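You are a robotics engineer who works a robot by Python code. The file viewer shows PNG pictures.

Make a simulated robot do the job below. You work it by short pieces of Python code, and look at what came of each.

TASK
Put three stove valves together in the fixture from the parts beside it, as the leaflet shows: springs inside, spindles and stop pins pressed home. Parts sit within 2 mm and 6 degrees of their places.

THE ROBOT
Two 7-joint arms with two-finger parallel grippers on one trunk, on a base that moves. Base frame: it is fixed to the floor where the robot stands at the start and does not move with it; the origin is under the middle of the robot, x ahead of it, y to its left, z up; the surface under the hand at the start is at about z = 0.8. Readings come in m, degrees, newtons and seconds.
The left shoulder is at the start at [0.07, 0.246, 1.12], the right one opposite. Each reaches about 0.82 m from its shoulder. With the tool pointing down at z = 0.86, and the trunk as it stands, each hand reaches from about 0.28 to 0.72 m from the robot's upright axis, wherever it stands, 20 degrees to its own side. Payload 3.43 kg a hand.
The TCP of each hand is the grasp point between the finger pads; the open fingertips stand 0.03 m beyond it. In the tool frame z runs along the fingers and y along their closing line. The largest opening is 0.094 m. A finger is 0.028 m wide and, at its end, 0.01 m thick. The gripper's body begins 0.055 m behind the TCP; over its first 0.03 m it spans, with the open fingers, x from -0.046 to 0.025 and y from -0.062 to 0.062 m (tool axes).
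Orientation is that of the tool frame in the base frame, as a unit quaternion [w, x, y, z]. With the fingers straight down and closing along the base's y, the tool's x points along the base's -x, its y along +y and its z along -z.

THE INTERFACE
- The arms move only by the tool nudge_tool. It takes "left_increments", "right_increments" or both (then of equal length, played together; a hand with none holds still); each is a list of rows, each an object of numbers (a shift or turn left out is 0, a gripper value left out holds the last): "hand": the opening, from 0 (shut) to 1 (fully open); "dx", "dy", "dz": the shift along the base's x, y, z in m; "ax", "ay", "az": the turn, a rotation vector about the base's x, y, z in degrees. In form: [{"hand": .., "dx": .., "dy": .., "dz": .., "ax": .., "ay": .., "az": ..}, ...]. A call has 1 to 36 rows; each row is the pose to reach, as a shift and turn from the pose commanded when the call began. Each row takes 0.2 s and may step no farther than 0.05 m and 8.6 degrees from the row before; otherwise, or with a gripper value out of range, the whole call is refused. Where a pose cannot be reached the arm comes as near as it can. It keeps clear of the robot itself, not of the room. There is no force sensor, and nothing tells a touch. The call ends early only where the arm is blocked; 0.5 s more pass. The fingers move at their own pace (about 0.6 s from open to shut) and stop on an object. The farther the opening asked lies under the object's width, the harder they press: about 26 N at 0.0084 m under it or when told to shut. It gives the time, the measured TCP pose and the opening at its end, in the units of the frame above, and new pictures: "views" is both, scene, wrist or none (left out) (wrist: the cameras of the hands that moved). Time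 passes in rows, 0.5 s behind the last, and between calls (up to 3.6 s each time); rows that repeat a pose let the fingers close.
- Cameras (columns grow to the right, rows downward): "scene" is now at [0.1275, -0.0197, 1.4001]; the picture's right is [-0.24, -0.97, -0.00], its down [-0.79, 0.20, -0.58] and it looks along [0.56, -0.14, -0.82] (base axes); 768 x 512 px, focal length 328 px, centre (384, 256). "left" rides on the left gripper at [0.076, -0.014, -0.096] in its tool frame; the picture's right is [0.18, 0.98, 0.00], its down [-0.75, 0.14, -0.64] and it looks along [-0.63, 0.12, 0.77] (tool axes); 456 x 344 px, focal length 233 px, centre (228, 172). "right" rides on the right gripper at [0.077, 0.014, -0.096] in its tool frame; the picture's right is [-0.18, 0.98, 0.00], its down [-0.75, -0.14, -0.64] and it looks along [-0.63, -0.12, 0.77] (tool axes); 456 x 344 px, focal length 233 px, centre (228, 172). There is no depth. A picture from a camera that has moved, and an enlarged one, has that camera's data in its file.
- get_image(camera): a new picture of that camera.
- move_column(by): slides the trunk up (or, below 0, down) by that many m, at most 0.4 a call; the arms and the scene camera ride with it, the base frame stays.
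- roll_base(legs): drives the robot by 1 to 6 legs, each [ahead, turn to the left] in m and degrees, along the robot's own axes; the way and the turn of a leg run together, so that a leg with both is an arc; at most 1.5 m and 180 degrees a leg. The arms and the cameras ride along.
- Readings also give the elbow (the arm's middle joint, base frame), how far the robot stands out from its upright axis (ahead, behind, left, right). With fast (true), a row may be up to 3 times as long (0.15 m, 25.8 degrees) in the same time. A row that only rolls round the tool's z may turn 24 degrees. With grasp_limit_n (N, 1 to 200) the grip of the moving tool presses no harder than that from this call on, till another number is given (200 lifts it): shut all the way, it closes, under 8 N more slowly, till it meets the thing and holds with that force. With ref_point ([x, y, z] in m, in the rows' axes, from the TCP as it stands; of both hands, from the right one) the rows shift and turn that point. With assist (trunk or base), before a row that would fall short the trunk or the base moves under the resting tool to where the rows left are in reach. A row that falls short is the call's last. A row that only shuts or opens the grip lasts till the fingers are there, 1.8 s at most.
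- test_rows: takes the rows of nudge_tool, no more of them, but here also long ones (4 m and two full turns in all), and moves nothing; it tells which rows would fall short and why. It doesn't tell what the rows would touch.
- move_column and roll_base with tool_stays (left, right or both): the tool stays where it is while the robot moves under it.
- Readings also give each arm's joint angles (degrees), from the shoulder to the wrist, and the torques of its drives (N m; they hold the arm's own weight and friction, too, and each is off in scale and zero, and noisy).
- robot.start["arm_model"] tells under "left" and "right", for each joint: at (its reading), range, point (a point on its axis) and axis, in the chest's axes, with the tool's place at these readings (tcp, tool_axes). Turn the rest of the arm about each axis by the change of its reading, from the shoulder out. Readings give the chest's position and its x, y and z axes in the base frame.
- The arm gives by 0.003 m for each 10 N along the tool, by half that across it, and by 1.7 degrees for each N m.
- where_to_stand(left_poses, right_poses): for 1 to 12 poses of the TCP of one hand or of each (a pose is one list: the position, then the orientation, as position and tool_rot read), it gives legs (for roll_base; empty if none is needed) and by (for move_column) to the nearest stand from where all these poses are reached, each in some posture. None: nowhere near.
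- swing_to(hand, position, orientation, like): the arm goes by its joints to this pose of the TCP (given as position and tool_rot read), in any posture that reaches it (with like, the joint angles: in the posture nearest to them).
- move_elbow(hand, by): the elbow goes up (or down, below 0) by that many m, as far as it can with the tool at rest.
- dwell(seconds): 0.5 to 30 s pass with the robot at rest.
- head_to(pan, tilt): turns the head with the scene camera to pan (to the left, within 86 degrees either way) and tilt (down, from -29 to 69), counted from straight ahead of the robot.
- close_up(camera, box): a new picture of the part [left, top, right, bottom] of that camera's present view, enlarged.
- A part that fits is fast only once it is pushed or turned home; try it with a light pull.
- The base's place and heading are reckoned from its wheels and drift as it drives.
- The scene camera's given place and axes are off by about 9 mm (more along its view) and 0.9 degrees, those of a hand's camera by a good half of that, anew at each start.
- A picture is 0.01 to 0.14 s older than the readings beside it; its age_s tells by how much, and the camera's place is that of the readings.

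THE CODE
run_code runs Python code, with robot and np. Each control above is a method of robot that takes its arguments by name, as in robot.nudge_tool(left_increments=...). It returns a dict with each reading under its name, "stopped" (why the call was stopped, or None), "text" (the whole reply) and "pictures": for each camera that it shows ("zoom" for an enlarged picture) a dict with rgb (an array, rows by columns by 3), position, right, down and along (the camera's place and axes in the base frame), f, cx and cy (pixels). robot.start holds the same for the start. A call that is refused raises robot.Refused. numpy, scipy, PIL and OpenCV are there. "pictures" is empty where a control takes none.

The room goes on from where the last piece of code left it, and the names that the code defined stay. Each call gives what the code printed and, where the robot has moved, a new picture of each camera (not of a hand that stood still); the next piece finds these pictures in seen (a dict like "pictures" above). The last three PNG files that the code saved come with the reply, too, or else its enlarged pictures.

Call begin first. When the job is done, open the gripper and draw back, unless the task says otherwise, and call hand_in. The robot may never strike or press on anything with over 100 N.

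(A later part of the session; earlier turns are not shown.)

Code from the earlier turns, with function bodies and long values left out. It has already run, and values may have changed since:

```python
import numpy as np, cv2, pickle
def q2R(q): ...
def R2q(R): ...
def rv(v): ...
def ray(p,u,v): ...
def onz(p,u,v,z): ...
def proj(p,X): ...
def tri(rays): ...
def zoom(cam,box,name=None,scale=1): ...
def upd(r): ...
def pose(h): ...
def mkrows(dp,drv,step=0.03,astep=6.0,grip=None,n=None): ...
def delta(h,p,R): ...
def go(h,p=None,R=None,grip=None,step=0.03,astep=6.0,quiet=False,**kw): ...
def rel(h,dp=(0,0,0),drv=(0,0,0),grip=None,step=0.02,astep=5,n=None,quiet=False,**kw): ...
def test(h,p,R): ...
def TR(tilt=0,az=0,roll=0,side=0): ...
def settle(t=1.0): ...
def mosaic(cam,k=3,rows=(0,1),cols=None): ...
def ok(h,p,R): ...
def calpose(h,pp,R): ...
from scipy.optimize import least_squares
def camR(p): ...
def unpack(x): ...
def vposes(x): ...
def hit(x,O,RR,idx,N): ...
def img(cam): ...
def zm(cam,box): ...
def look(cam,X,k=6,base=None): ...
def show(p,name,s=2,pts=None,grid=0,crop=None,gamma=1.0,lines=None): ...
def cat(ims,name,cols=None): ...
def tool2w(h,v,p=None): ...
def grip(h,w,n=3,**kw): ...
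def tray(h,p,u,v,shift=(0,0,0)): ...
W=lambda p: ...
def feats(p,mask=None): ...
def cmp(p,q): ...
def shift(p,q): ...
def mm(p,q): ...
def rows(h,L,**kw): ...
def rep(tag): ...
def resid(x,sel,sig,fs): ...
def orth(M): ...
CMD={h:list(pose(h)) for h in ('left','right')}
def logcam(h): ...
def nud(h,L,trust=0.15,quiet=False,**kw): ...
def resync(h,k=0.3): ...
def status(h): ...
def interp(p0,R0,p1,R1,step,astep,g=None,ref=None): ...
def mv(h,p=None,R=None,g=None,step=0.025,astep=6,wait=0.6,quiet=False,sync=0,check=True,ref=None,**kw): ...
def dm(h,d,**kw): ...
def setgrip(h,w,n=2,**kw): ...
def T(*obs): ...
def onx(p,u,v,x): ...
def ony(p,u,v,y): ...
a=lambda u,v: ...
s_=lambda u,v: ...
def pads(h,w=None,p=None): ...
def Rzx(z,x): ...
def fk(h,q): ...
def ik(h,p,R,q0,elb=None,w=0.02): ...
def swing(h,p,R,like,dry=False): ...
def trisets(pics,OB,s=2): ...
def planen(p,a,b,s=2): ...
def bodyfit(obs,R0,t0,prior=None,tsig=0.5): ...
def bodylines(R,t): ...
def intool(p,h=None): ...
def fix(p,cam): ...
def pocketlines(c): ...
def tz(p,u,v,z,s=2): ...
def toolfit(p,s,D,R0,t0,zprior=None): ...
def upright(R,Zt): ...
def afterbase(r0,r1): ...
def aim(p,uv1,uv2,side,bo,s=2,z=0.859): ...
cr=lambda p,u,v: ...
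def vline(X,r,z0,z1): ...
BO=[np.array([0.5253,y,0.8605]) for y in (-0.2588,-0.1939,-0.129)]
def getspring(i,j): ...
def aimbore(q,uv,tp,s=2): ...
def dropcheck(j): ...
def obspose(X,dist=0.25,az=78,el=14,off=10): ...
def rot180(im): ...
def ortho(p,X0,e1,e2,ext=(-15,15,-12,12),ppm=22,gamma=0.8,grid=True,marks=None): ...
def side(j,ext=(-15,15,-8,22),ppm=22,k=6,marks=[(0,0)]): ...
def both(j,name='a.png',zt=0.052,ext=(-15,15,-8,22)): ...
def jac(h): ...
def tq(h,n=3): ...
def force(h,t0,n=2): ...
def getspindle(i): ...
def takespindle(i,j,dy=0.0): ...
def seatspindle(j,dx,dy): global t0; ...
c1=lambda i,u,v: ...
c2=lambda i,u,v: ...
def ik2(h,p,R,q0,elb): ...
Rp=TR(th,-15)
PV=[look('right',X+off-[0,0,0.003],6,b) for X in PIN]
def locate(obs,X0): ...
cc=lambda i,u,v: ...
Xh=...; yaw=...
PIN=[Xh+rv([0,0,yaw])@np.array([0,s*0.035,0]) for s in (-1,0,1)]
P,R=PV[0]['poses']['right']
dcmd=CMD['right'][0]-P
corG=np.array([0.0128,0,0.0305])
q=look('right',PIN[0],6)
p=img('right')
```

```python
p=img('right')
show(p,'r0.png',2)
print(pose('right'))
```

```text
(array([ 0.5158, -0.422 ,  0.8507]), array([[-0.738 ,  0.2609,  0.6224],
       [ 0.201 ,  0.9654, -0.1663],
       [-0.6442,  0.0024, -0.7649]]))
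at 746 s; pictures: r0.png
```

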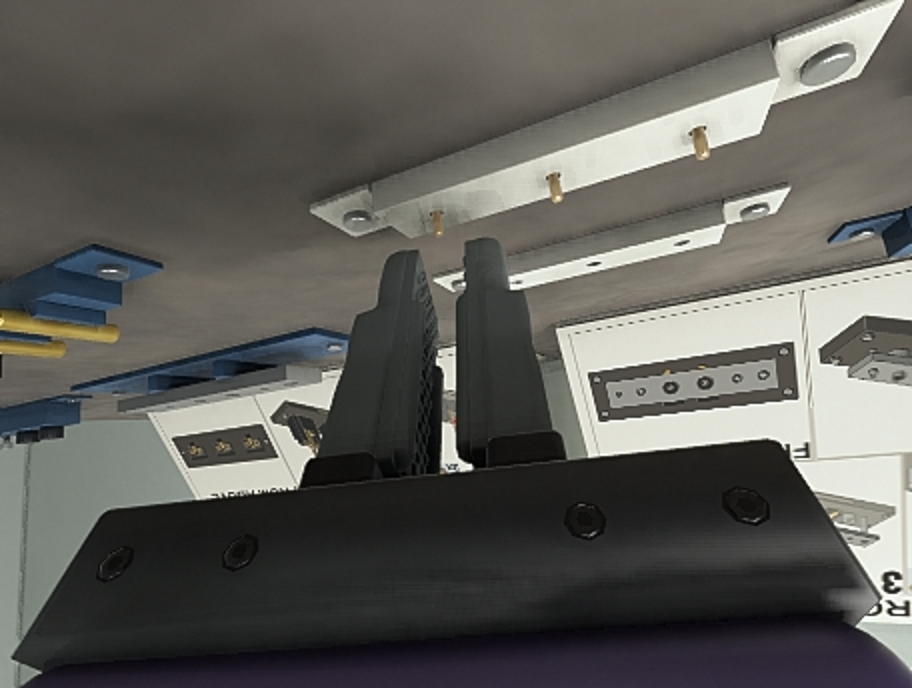

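```python
print(PIN, BO)
pl=look('left',np.array(PIN[0])+[0,0,0.004],6)
a=show(pl,None,2)
pr=look('right',np.array(PIN[0])+[0,0,0.002],5)
b=show(pr,None,2)
cat([a,b],'a.png')
print(pl['position'])
```

```text
[array([ 0.5254, -0.4256,  0.8157]), array([ 0.5253, -0.3906,  0.8157]), array([ 0.5252, -0.3556,  0.8157])] [array([ 0.5253, -0.2588,  0.8605]), array([ 0.5253, -0.1939,  0.8605]), array([ 0.5253, -0.129 ,  0.8605])]
[0.3521 0.128  0.9312]
at 746 s; pictures: a.png
```

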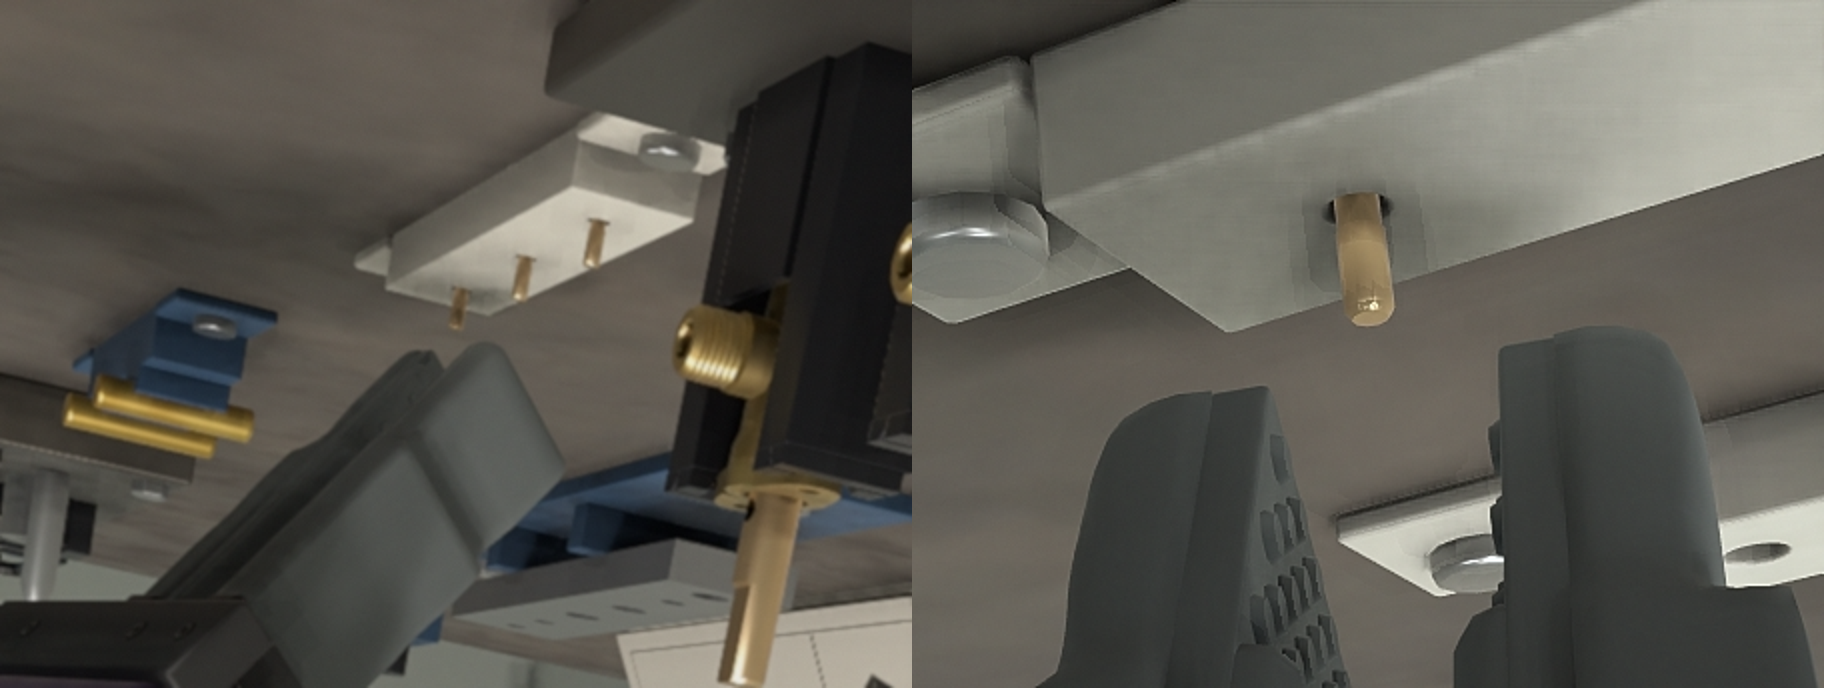

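```python
pp,Ro=obspose(BO[0]+np.array([0,0,.005]),dist=0.27)
print(pp, test('left',pp,Ro))
mv('left',pp,Ro,sync=0.4)
dm('right',[0,0,-4])
def pinview(i,name='a.png'):
    pl=look('left',np.array(PIN[i])+[0,0,0.002],6)
    a=show(pl,None,2)
    pr=look('right',np.array(PIN[i])+[0,0,0.0],6)
    b=show(pr,None,2)
    cat([a,b],name)
    return pl,pr
pl,pr=pinview(0)
```

```text
[ 0.51   -0.1192  0.9608] every row is in reach
left at [ 0.5097 -0.1183  0.962 ] meas-cmd mm [-0.3  0.9  1.2] deg [ 0.3   0.14 -0.07] w 0.0199 q [64.8, 20.5, 110.7, 85.5, -73.8, -44.0, -20.7] elb z 1.0025
right at [ 0.5152 -0.4223  0.8483] meas-cmd mm [0.  0.2 0.8] deg [ 0.05 -0.07 -0.06] w 0.0118 q [135.8, 54.4, 9.7, 107.0, 37.5, 33.9, -95.2] elb z 1.2136
at 751 s; pictures: scene, right, left, a.png
```

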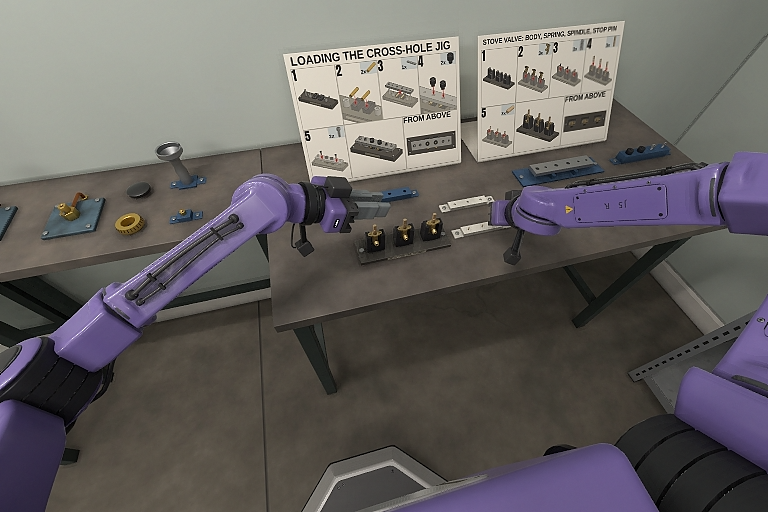

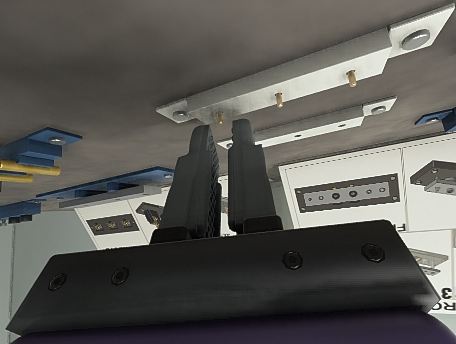

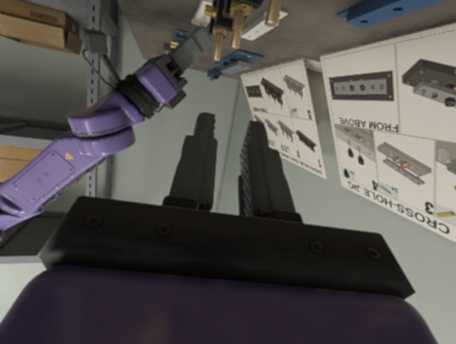

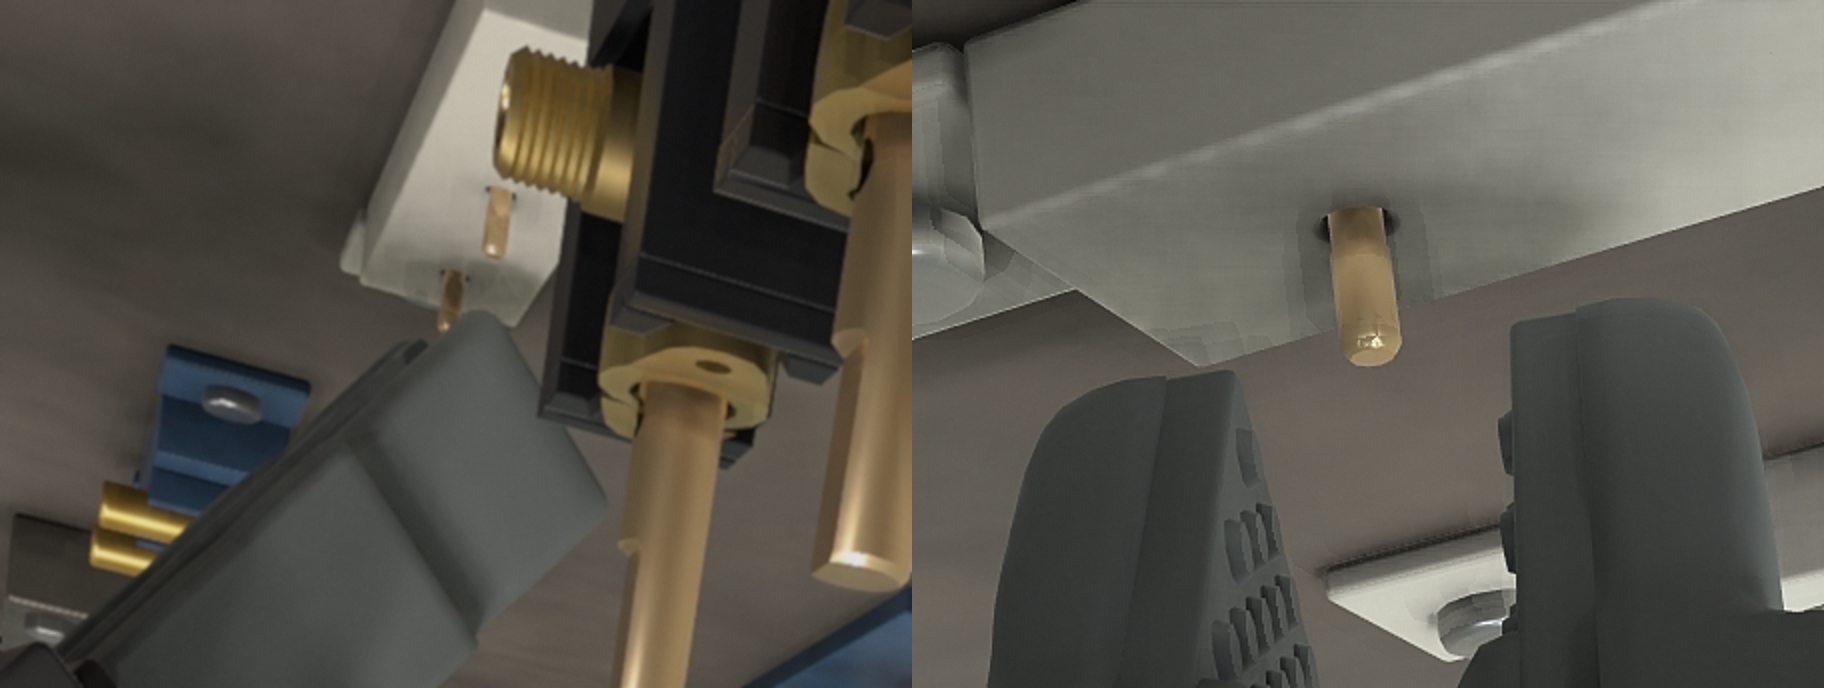

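```python
dm('right',[0,0,-4.2])
pl,pr=pinview(0)
```

```text
right at [ 0.5146 -0.4224  0.8443] meas-cmd mm [-0.6  0.1  1. ] deg [ 0.05 -0.07 -0.06] w 0.0118 q [134.8, 54.5, 10.3, 106.7, 36.6, 33.9, -94.5] elb z 1.2105
at 752 s; pictures: scene, right, a.png
```

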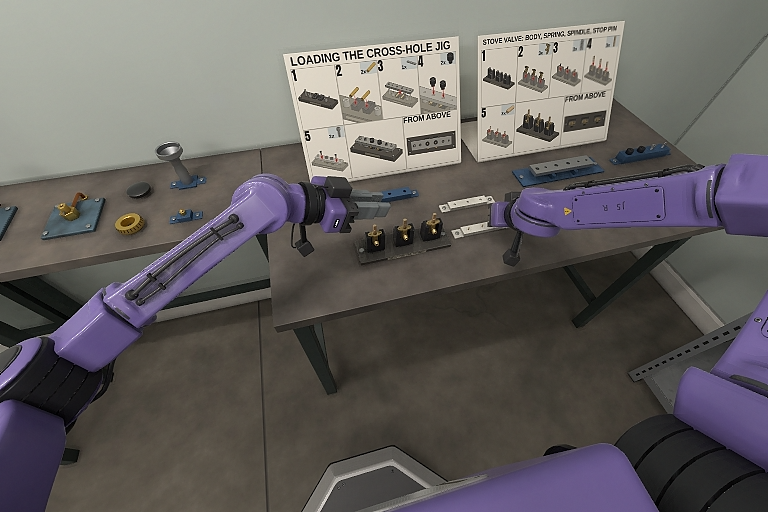

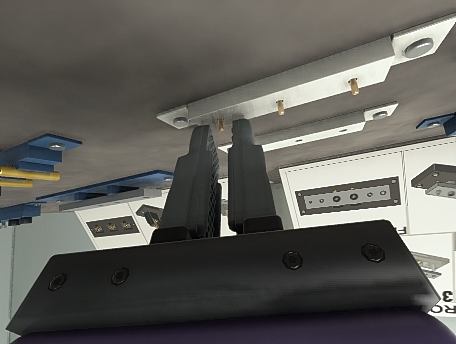

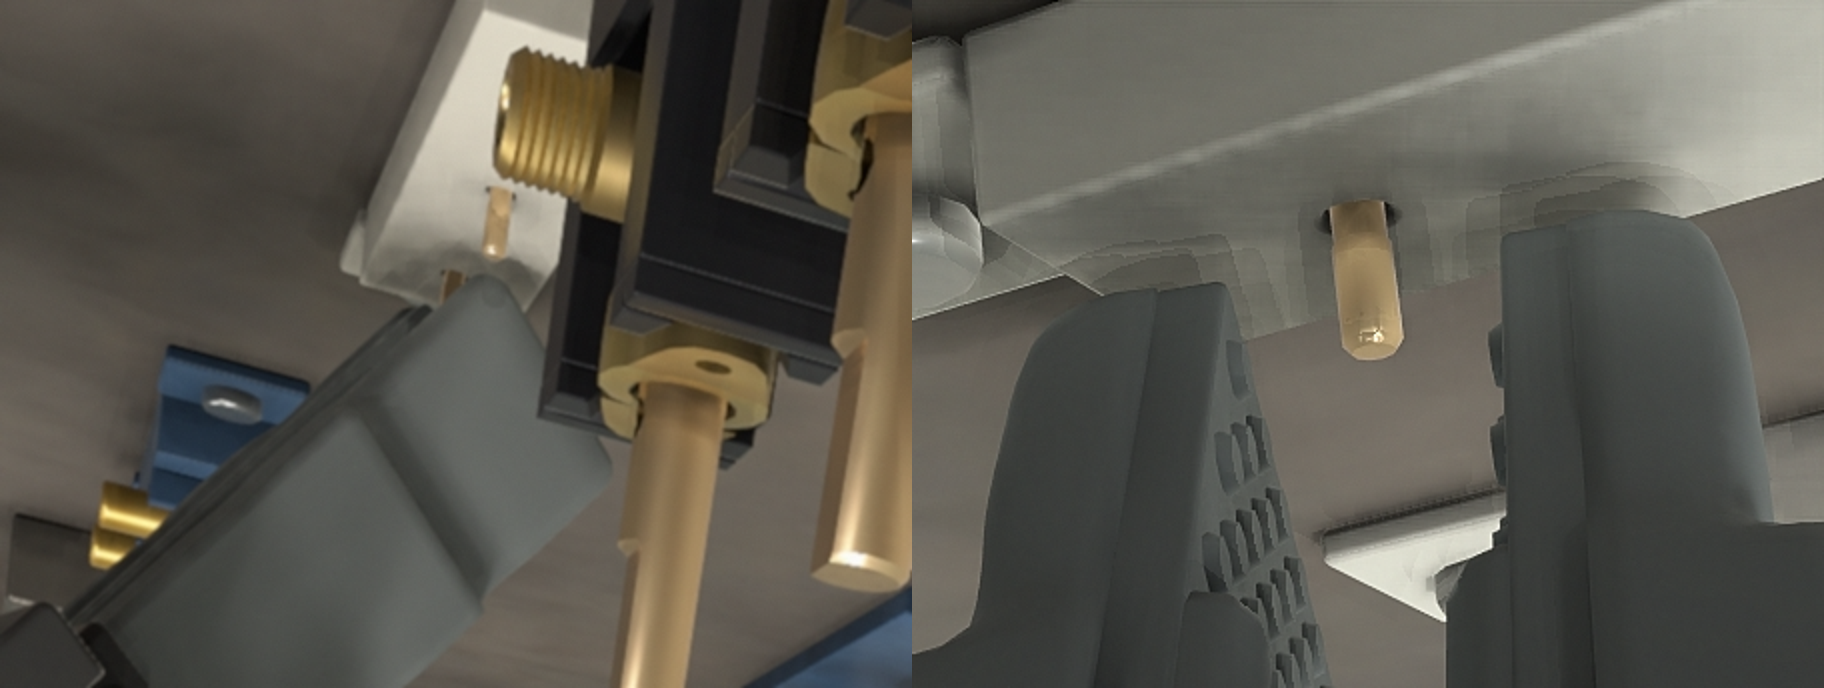

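```python
setgrip('right',0.007,2,grasp_limit_n=20)
setgrip('right',0.0,5)
status('right')
pl,pr=pinview(0)
```

```text
right at [ 0.5145 -0.4222  0.8441] meas-cmd mm [-0.7  0.3  0.8] deg [-0.05 -0.06 -0.1 ] w 0.0014 q [134.6, 54.5, 10.3, 106.7, 36.3, 34.0, -94.3] elb z 1.2105
at 754 s; pictures: scene, right, a.png
```

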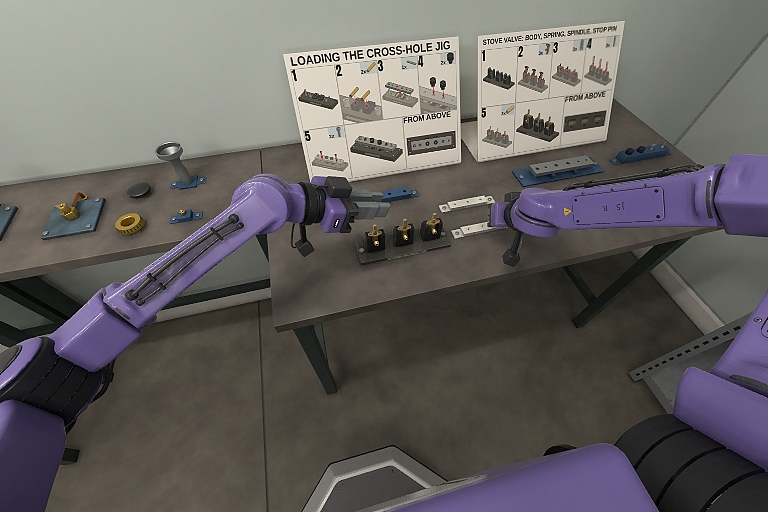

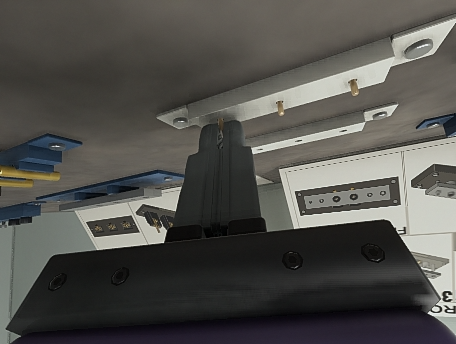

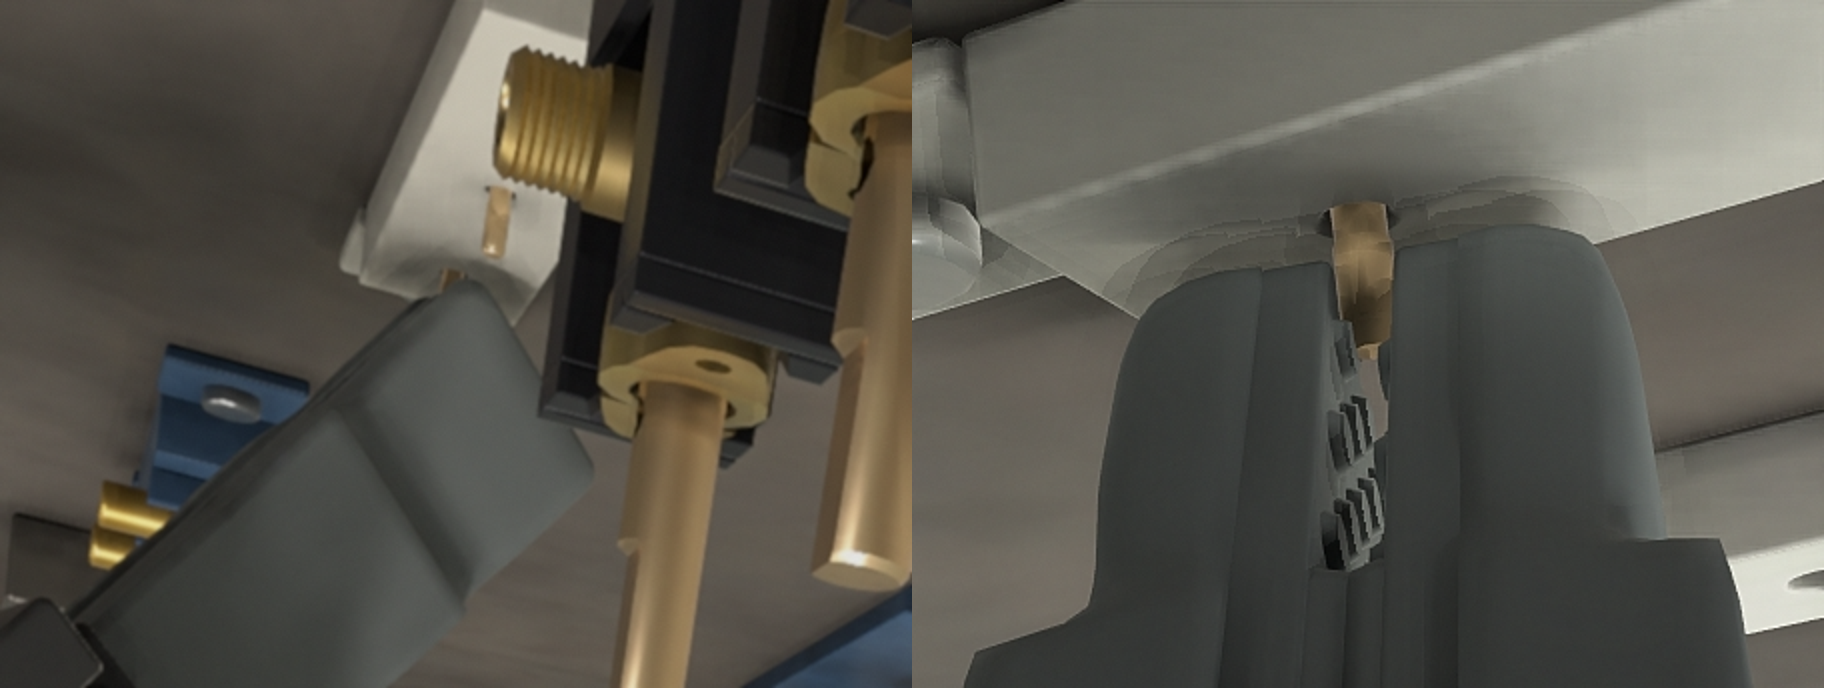

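```python
dm('right',[0,0,3],step=0.001)
pl,pr=pinview(0,'b.png')
dm('right',[0,0,9],step=0.0015)
pl=look('left',np.array(PIN[0])+[0,0,0.008],6)
pr=look('right',np.array(PIN[0])+[0,0,0.008],6)
cat([show(pl,None,2),show(pr,None,2)],'a.png')
```

```text
right at [ 0.515  -0.4223  0.8469] meas-cmd mm [-0.2  0.2  0.6] deg [ 0.05 -0.07 -0.06] w 0.0014 q [135.4, 54.2, 10.0, 107.0, 37.0, 34.0, -94.7] elb z 1.2147
right at [ 0.5146 -0.4211  0.8555] meas-cmd mm [-0.6  1.4  0.2] deg [ 0.05 -0.07 -0.06] w 0.0014 q [137.1, 54.6, 9.4, 107.5, 38.7, 34.4, -96.7] elb z 1.2206
at 758 s; pictures: scene, right, b.png, a.png
```

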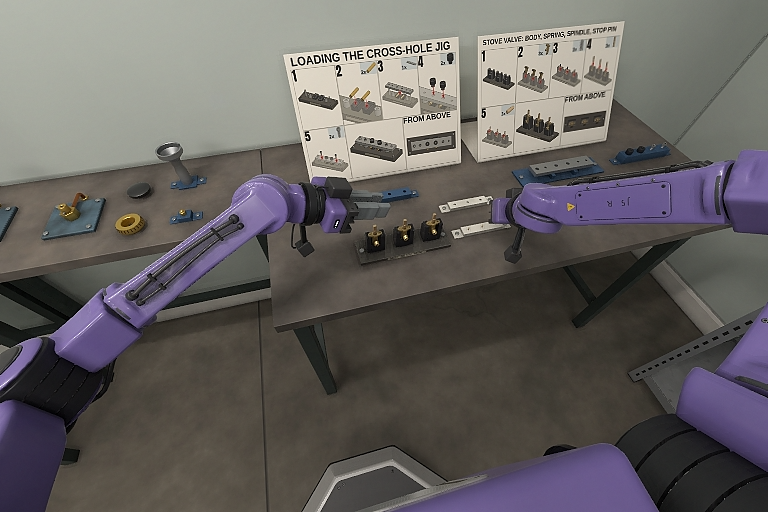

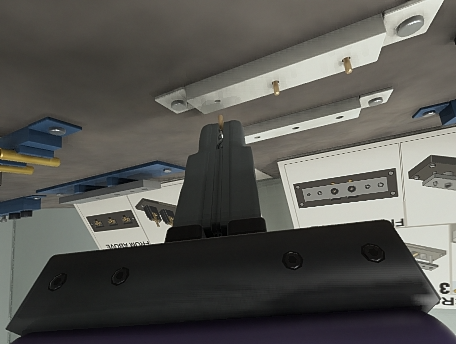

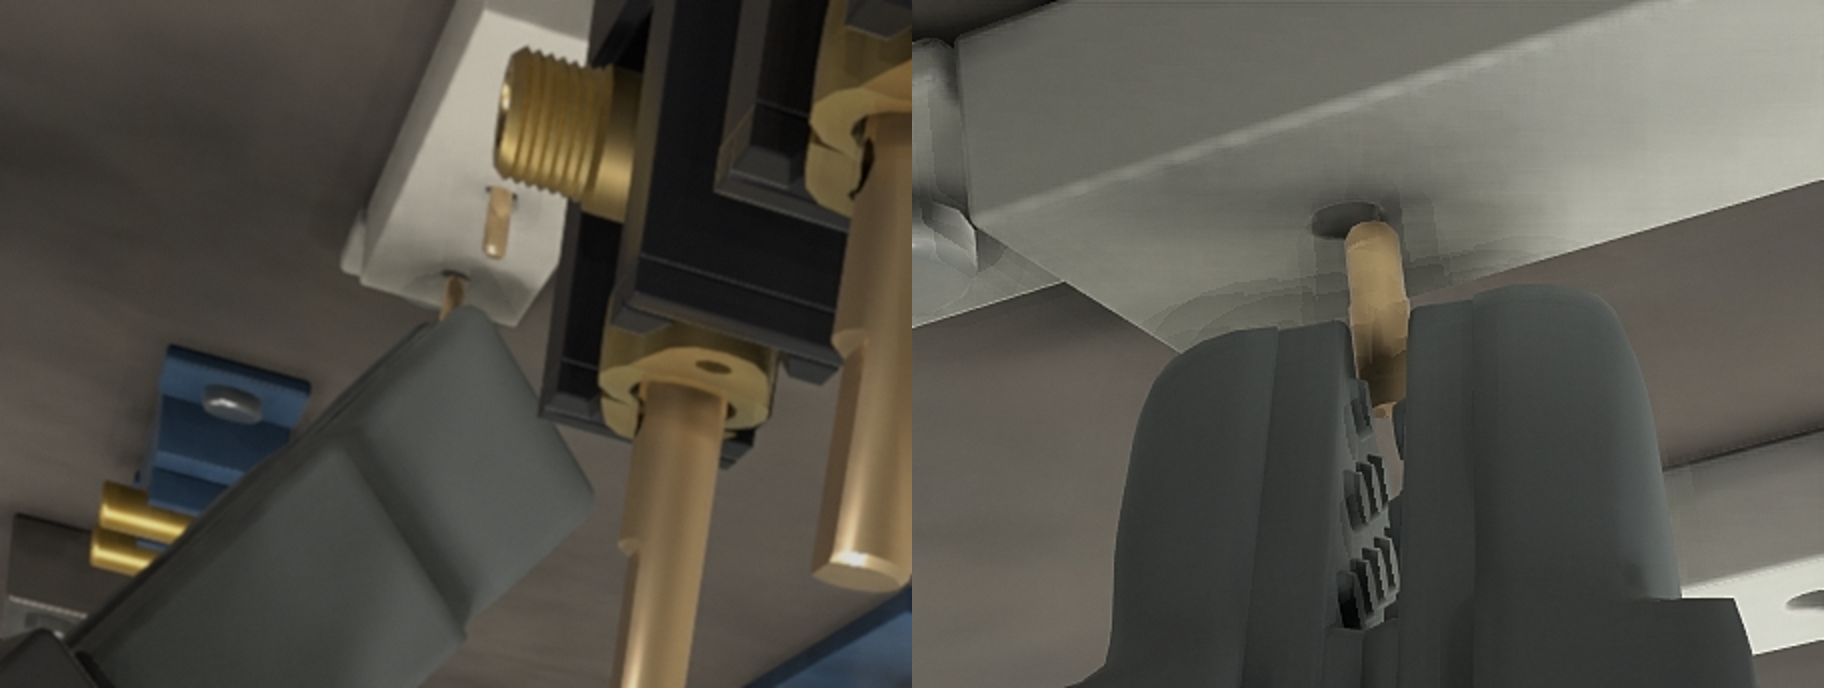

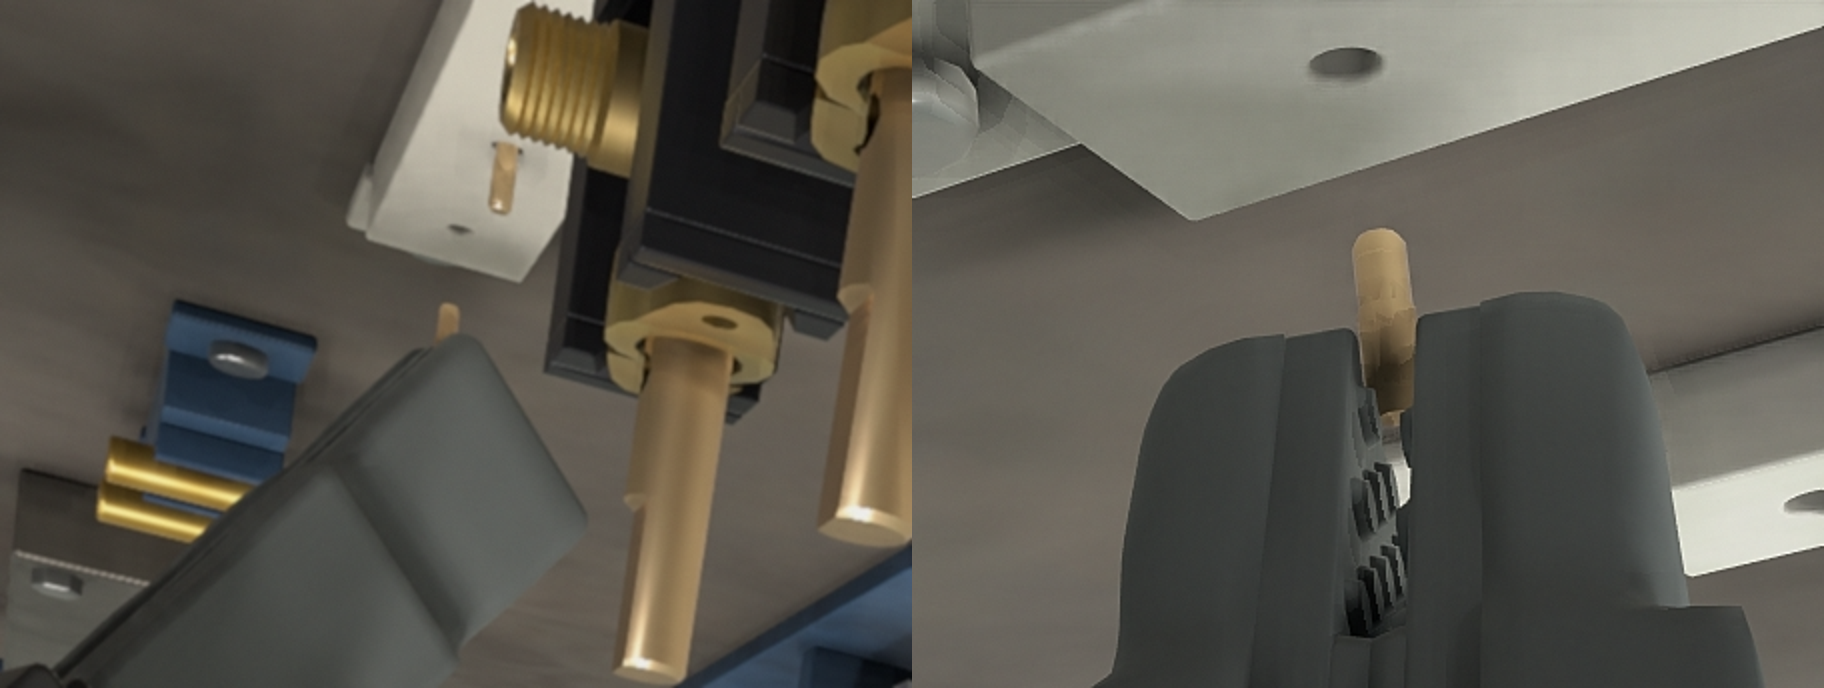

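```python
from scipy.spatial.transform import Rotation as Rot
c40,s40=np.cos(np.radians(40)),np.sin(np.radians(40))
Ri=Rzx([c40,0,-s40],[0,0,1])
print(Ri)
Rp=TR(40,-15)
mv('right',[0.505,-0.42,0.93],Rp)
def Rz(a): return Rot.from_euler('z',a,degrees=True).as_matrix()
# intermediate: roll while blending the z axis from Rp to Ri
def blendR(t):
    Rend=Ri@Rz(-180)      # same z as Ri, camera below
    d=Rot.from_matrix(Rend@Rp.T).as_rotvec()
    return Rot.from_rotvec(d*t).as_matrix()@Rp@Rz(180*t)
print(np.round(blendR(1)-Ri,4))
print(test('right',[0.50,-0.40,0.94],blendR(1/3)))
```

```text
[[ 0.6428  0.      0.766 ]
 [ 0.     -1.      0.    ]
 [ 0.766   0.     -0.6428]]
right at [ 0.5061 -0.4204  0.9304] meas-cmd mm [ 1.1 -0.4  0.4] deg [ 0.09 -0.03 -0.38] w 0.0014 q [155.4, 50.0, 0.0, 113.3, 55.9, 33.9, -108.3] elb z 1.2702
[[-0.  0. -0.]
 [-0.  0. -0.]
 [ 0. -0.  0.]]
every row is in reach
at 760 s; pictures: scene, right
```

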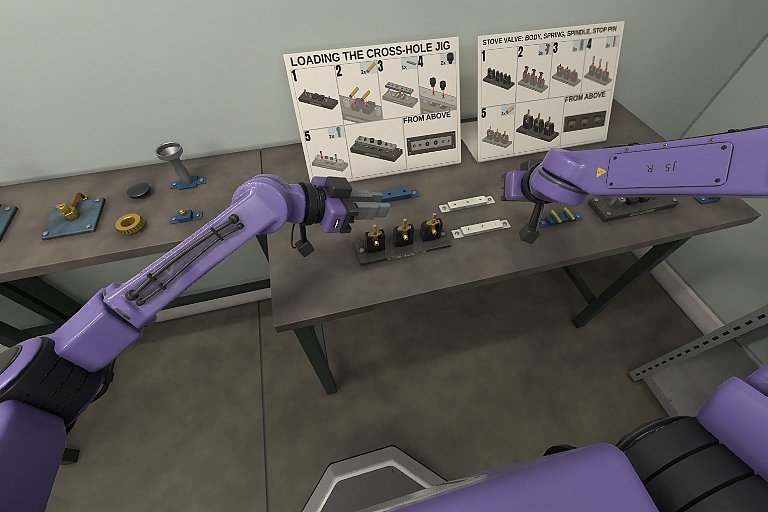

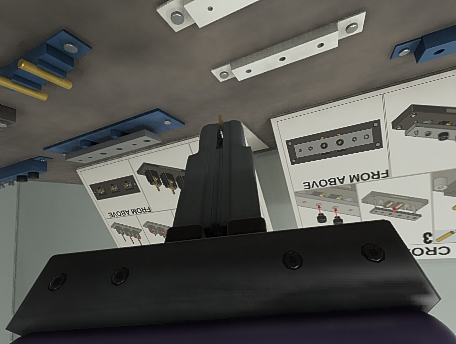

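```python
mv('right',[0.505,-0.40,0.93],blendR(1/3),astep=7)
```

```text
right at [ 0.5047 -0.3993  0.931 ] meas-cmd mm [-0.3  0.7  1. ] deg [0.05 0.03 0.19] w 0.0014 q [152.3, 68.9, 12.1, 116.3, 43.9, 46.8, -63.1] elb z 1.1972
at 763 s; pictures: scene, right
```

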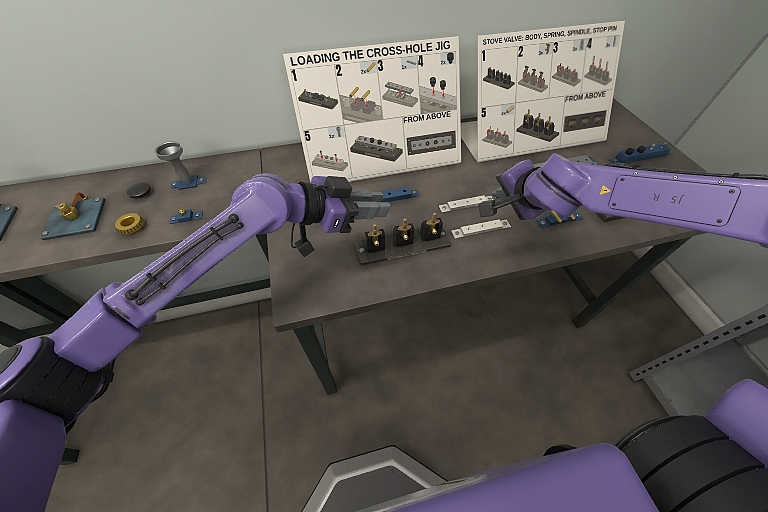

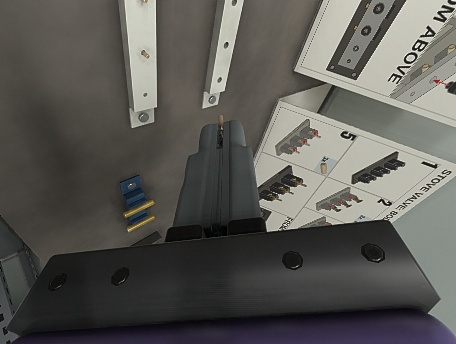

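```python
mv('right',[0.50,-0.38,0.93],blendR(2/3),astep=7)
mv('right',[0.49,-0.36,0.93],Ri,astep=7)
```

```text
right at [ 0.4996 -0.379   0.9295] meas-cmd mm [-0.4  1.  -0.5] deg [-0.19 -0.2  -0.03] w 0.0014 q [142.8, 79.6, 24.9, 120.0, 34.8, 51.5, -10.3] elb z 1.1451
right at [ 0.4895 -0.3592  0.9307] meas-cmd mm [-0.5  0.8  0.7] deg [-0.25 -0.16  0.26] w 0.0014 q [136.1, 85.2, 31.9, 124.0, 29.9, 50.3, 46.8] elb z 1.1241
at 769 s; pictures: scene, right
```

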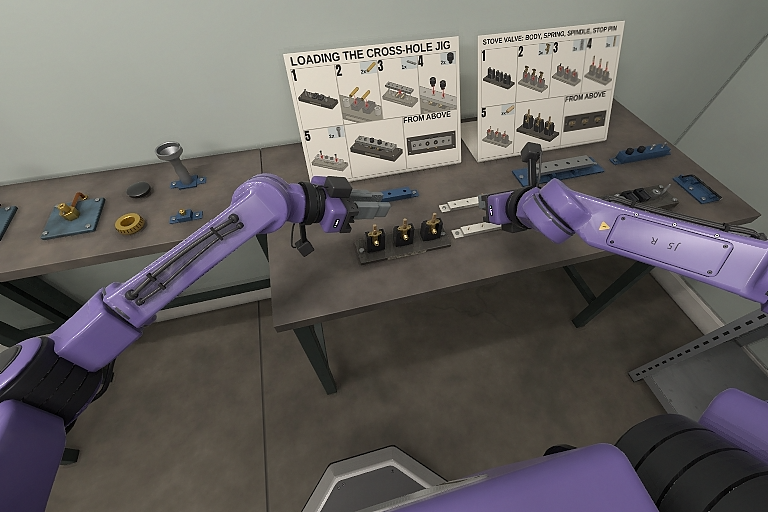

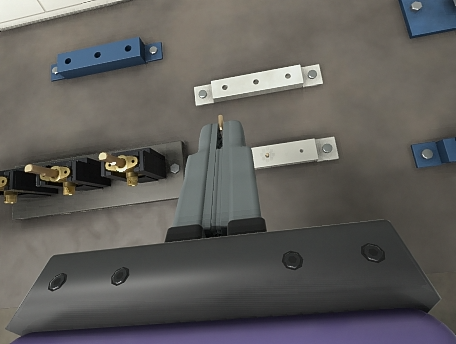

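```python
def tcp_for(corner,R=Ri): return np.array(corner)-R@np.array([.0132,0,.0305])
for j in range(3): print(test('right',tcp_for(BO[j]+[-0.006,0,0.00175]),Ri))
mv('right',tcp_for(BO[0]+[-0.035,0,0.035]),Ri)
mv('right',tcp_for(BO[0]+[-0.025,0,0.010]),Ri,step=0.012)
pl=look('left',BO[0]+[-0.010,0,0.004],6)
pr=look('right',BO[0]+[-0.010,0,0.004],4)
cat([show(pl,None,2),show(pr,None,2)],'a.png')
```

```text
every row is in reach
every row is in reach
every row is in reach
right at [ 0.459  -0.2588  0.9038] meas-cmd mm [ 0.5  0.  -1.2] deg [-0.3  -0.16  0.11] w 0.0014 q [125.3, 67.7, 35.5, 133.2, 11.0, 61.6, 74.9] elb z 1.1653
right at [ 0.4683 -0.258   0.8812] meas-cmd mm [-0.2  0.8  1.2] deg [-0.3  -0.16  0.11] w 0.0014 q [120.1, 64.4, 36.4, 129.7, 7.4, 59.7, 79.9] elb z 1.1615
at 773 s; pictures: scene, right, a.png
```

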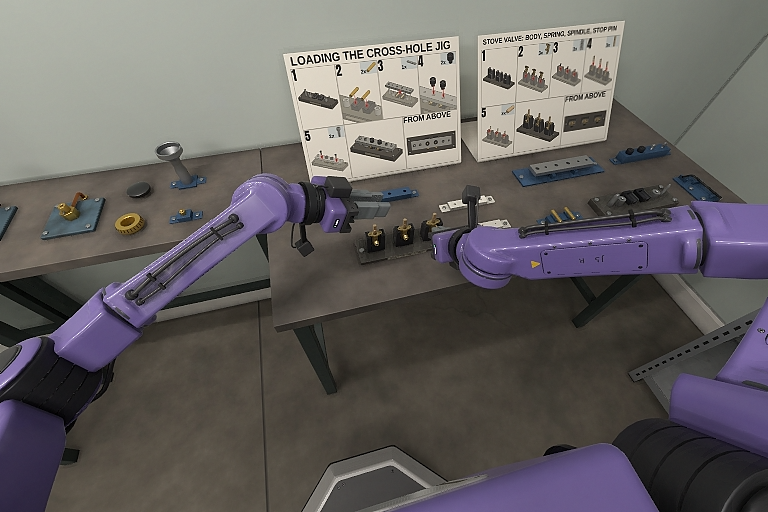

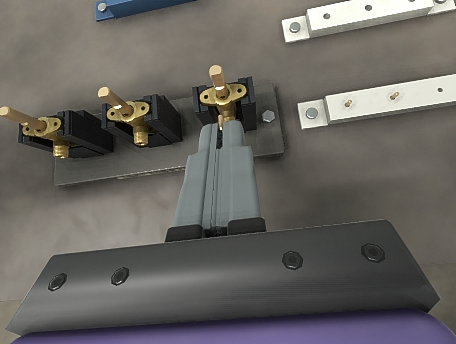

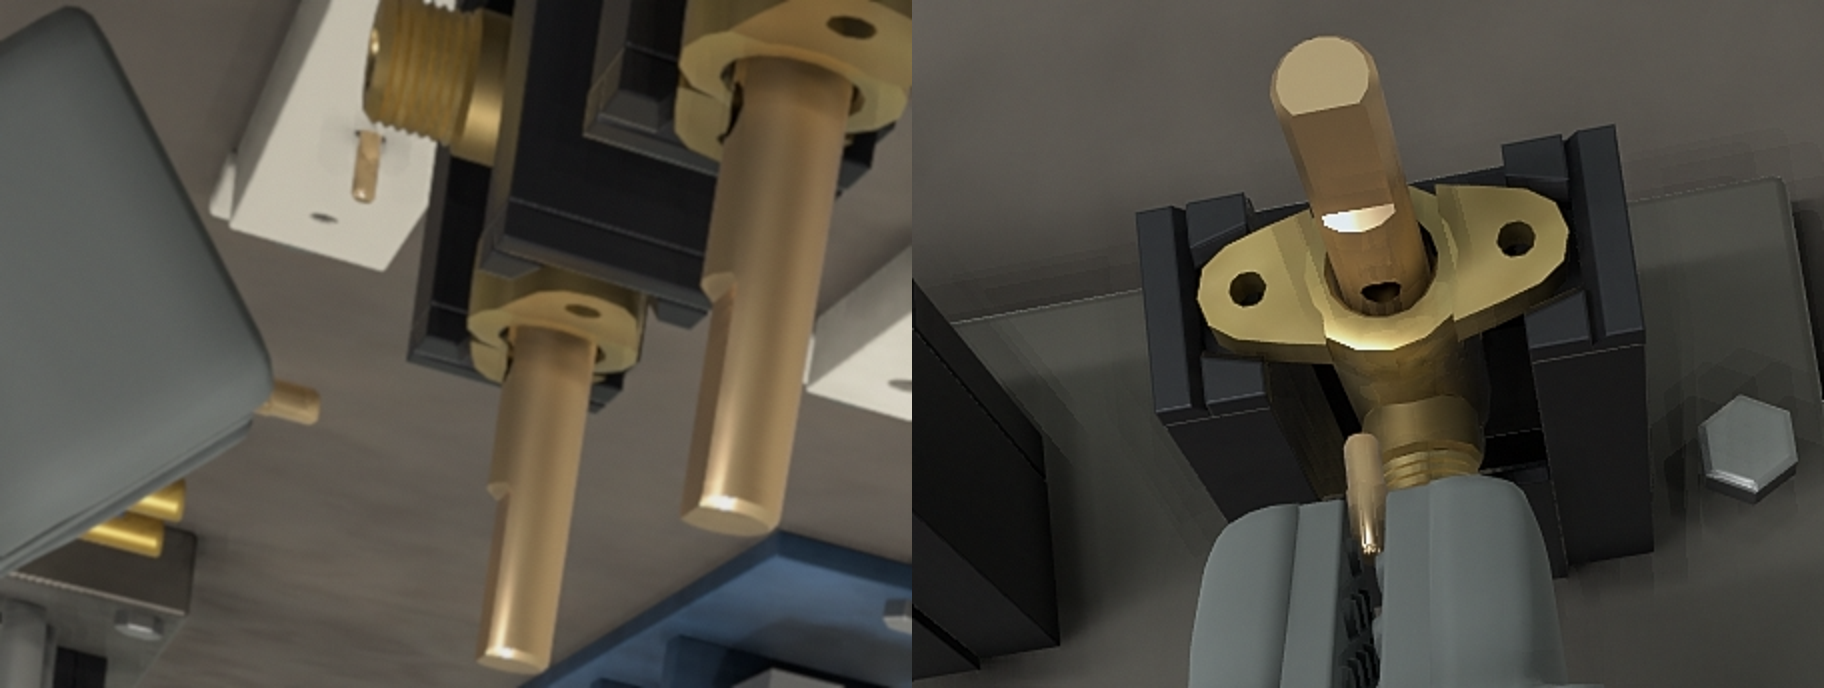

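```python
print(T((pl,2,513,662),(pr,2,412,76)))
print(T((pl,2,582,311),(pr,2,336,288)))
print(T((pl,2,318,408),(pr,2,447,438)))
print(onz(pr,605/2,238/2,0.8605) if False else '')
import inspect
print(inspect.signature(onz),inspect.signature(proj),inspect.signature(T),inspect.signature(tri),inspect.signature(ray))
print(pl['position'],pr['position'])
```

```text
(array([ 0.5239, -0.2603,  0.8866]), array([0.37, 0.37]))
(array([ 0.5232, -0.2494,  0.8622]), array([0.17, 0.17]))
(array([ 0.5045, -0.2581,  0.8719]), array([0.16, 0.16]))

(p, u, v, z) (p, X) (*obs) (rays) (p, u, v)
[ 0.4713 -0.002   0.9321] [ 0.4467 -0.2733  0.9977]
at 773 s; pictures: none, as the robot has not moved
```

```python
BO_old=[b.copy() for b in BO]
BO=[b+np.array([-0.0016,-0.0018,0.0015]) for b in BO_old]
dm('right',[8,-2.4,-7],step=0.004)
def ins(j,name='a.png',ext=(-22,8,-10,12)):
    pl=look('left',BO[j]+[-0.007,0,0.002],6)
    a=ortho(pl,BO[j],np.array([1,0,0]),np.array([0,0,1]),ext=ext,ppm=30)
    pr=look('right',BO[j]+[-0.006,0,0.002],6)
    cat([a,show(pr,None,2)],name)
    return pl,pr
pl,pr=ins(0)
```

```text
right at [ 0.4774 -0.2605  0.8736] meas-cmd mm [0.9 0.7 0.6] deg [-0.3  -0.16  0.11] w 0.0014 q [118.6, 63.4, 36.9, 127.5, 7.2, 58.1, 81.0] elb z 1.1601
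at 774 s; pictures: scene, right, a.png
```

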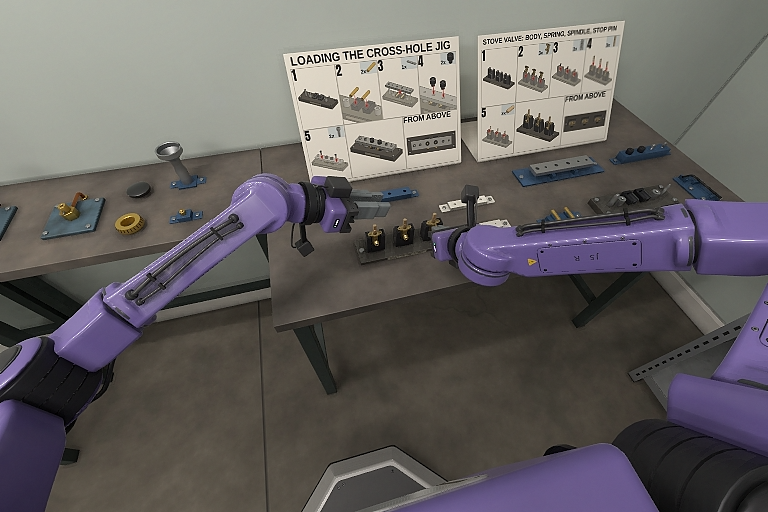

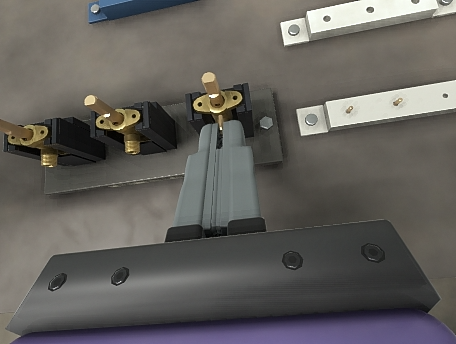

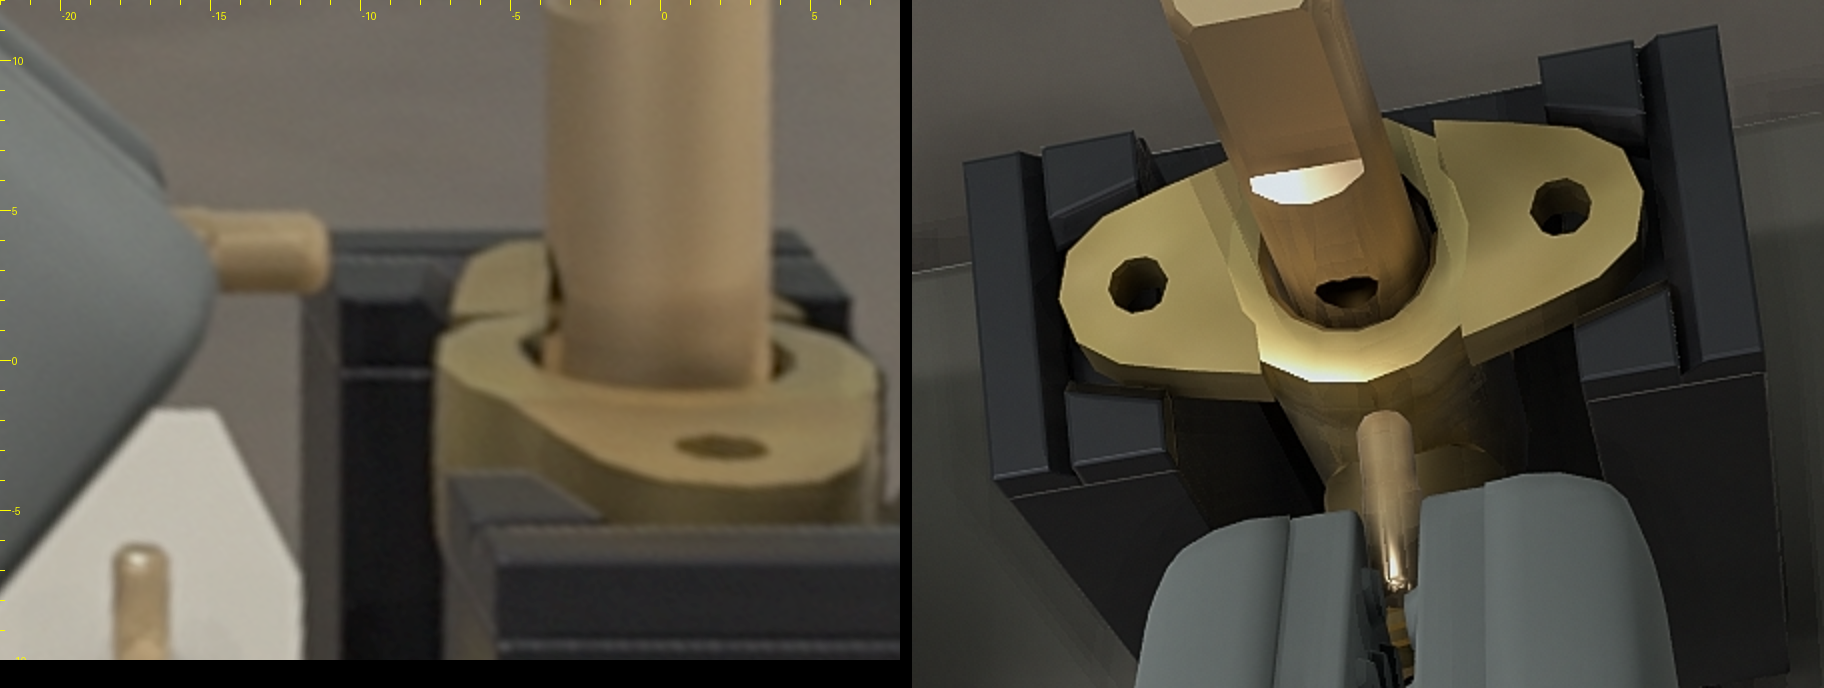

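```python
def LT(j,pl,pr,x,z,u,v):
    X=BO[j]+np.array([x,0,z])/1000
    uv=np.ravel(proj(pl,X))
    P,e=T((pl,1,uv[0],uv[1]),(pr,2,u,v))
    return np.round((P-BO[j])*1000,2),e
print('hole',LT(0,pl,pr,-3.5,2.0,435,291))
print('tip',LT(0,pl,pr,-11.2,3.6,473,418))
for (u,v) in [(473,425),(479,500),(486,580)]:
    print(np.round((onz(pr,u/2,v/2,BO[0][2]+0.0036)-BO[0])*1000,2))
for (u,v) in [(226,285),(649,207),(435,291)]:
    print(np.round((onz(pr,u/2,v/2,BO[0][2]+0.0002)-BO[0])*1000,2))
b=ortho(pr,BO[0]+[0,0,0.002],np.array([0,-1,0]),np.array([1,0,0]),ext=(-15,15,-20,8),ppm=28)
b.save('a.png')
```

```text
hole (array([-3.44,  0.67,  2.27]), array([0.21, 0.21]))
tip (array([-10.9 ,  -0.64,   3.53]), array([0.22, 0.22]))
[-11.04  -0.59   3.6 ]
[-14.85  -0.47   3.6 ]
[-18.89  -0.37   3.6 ]
[ 0.09 11.47  0.2 ]
[  0.35 -10.12   0.2 ]
[-2.14  0.96  0.2 ]
at 774 s; pictures: a.png
```

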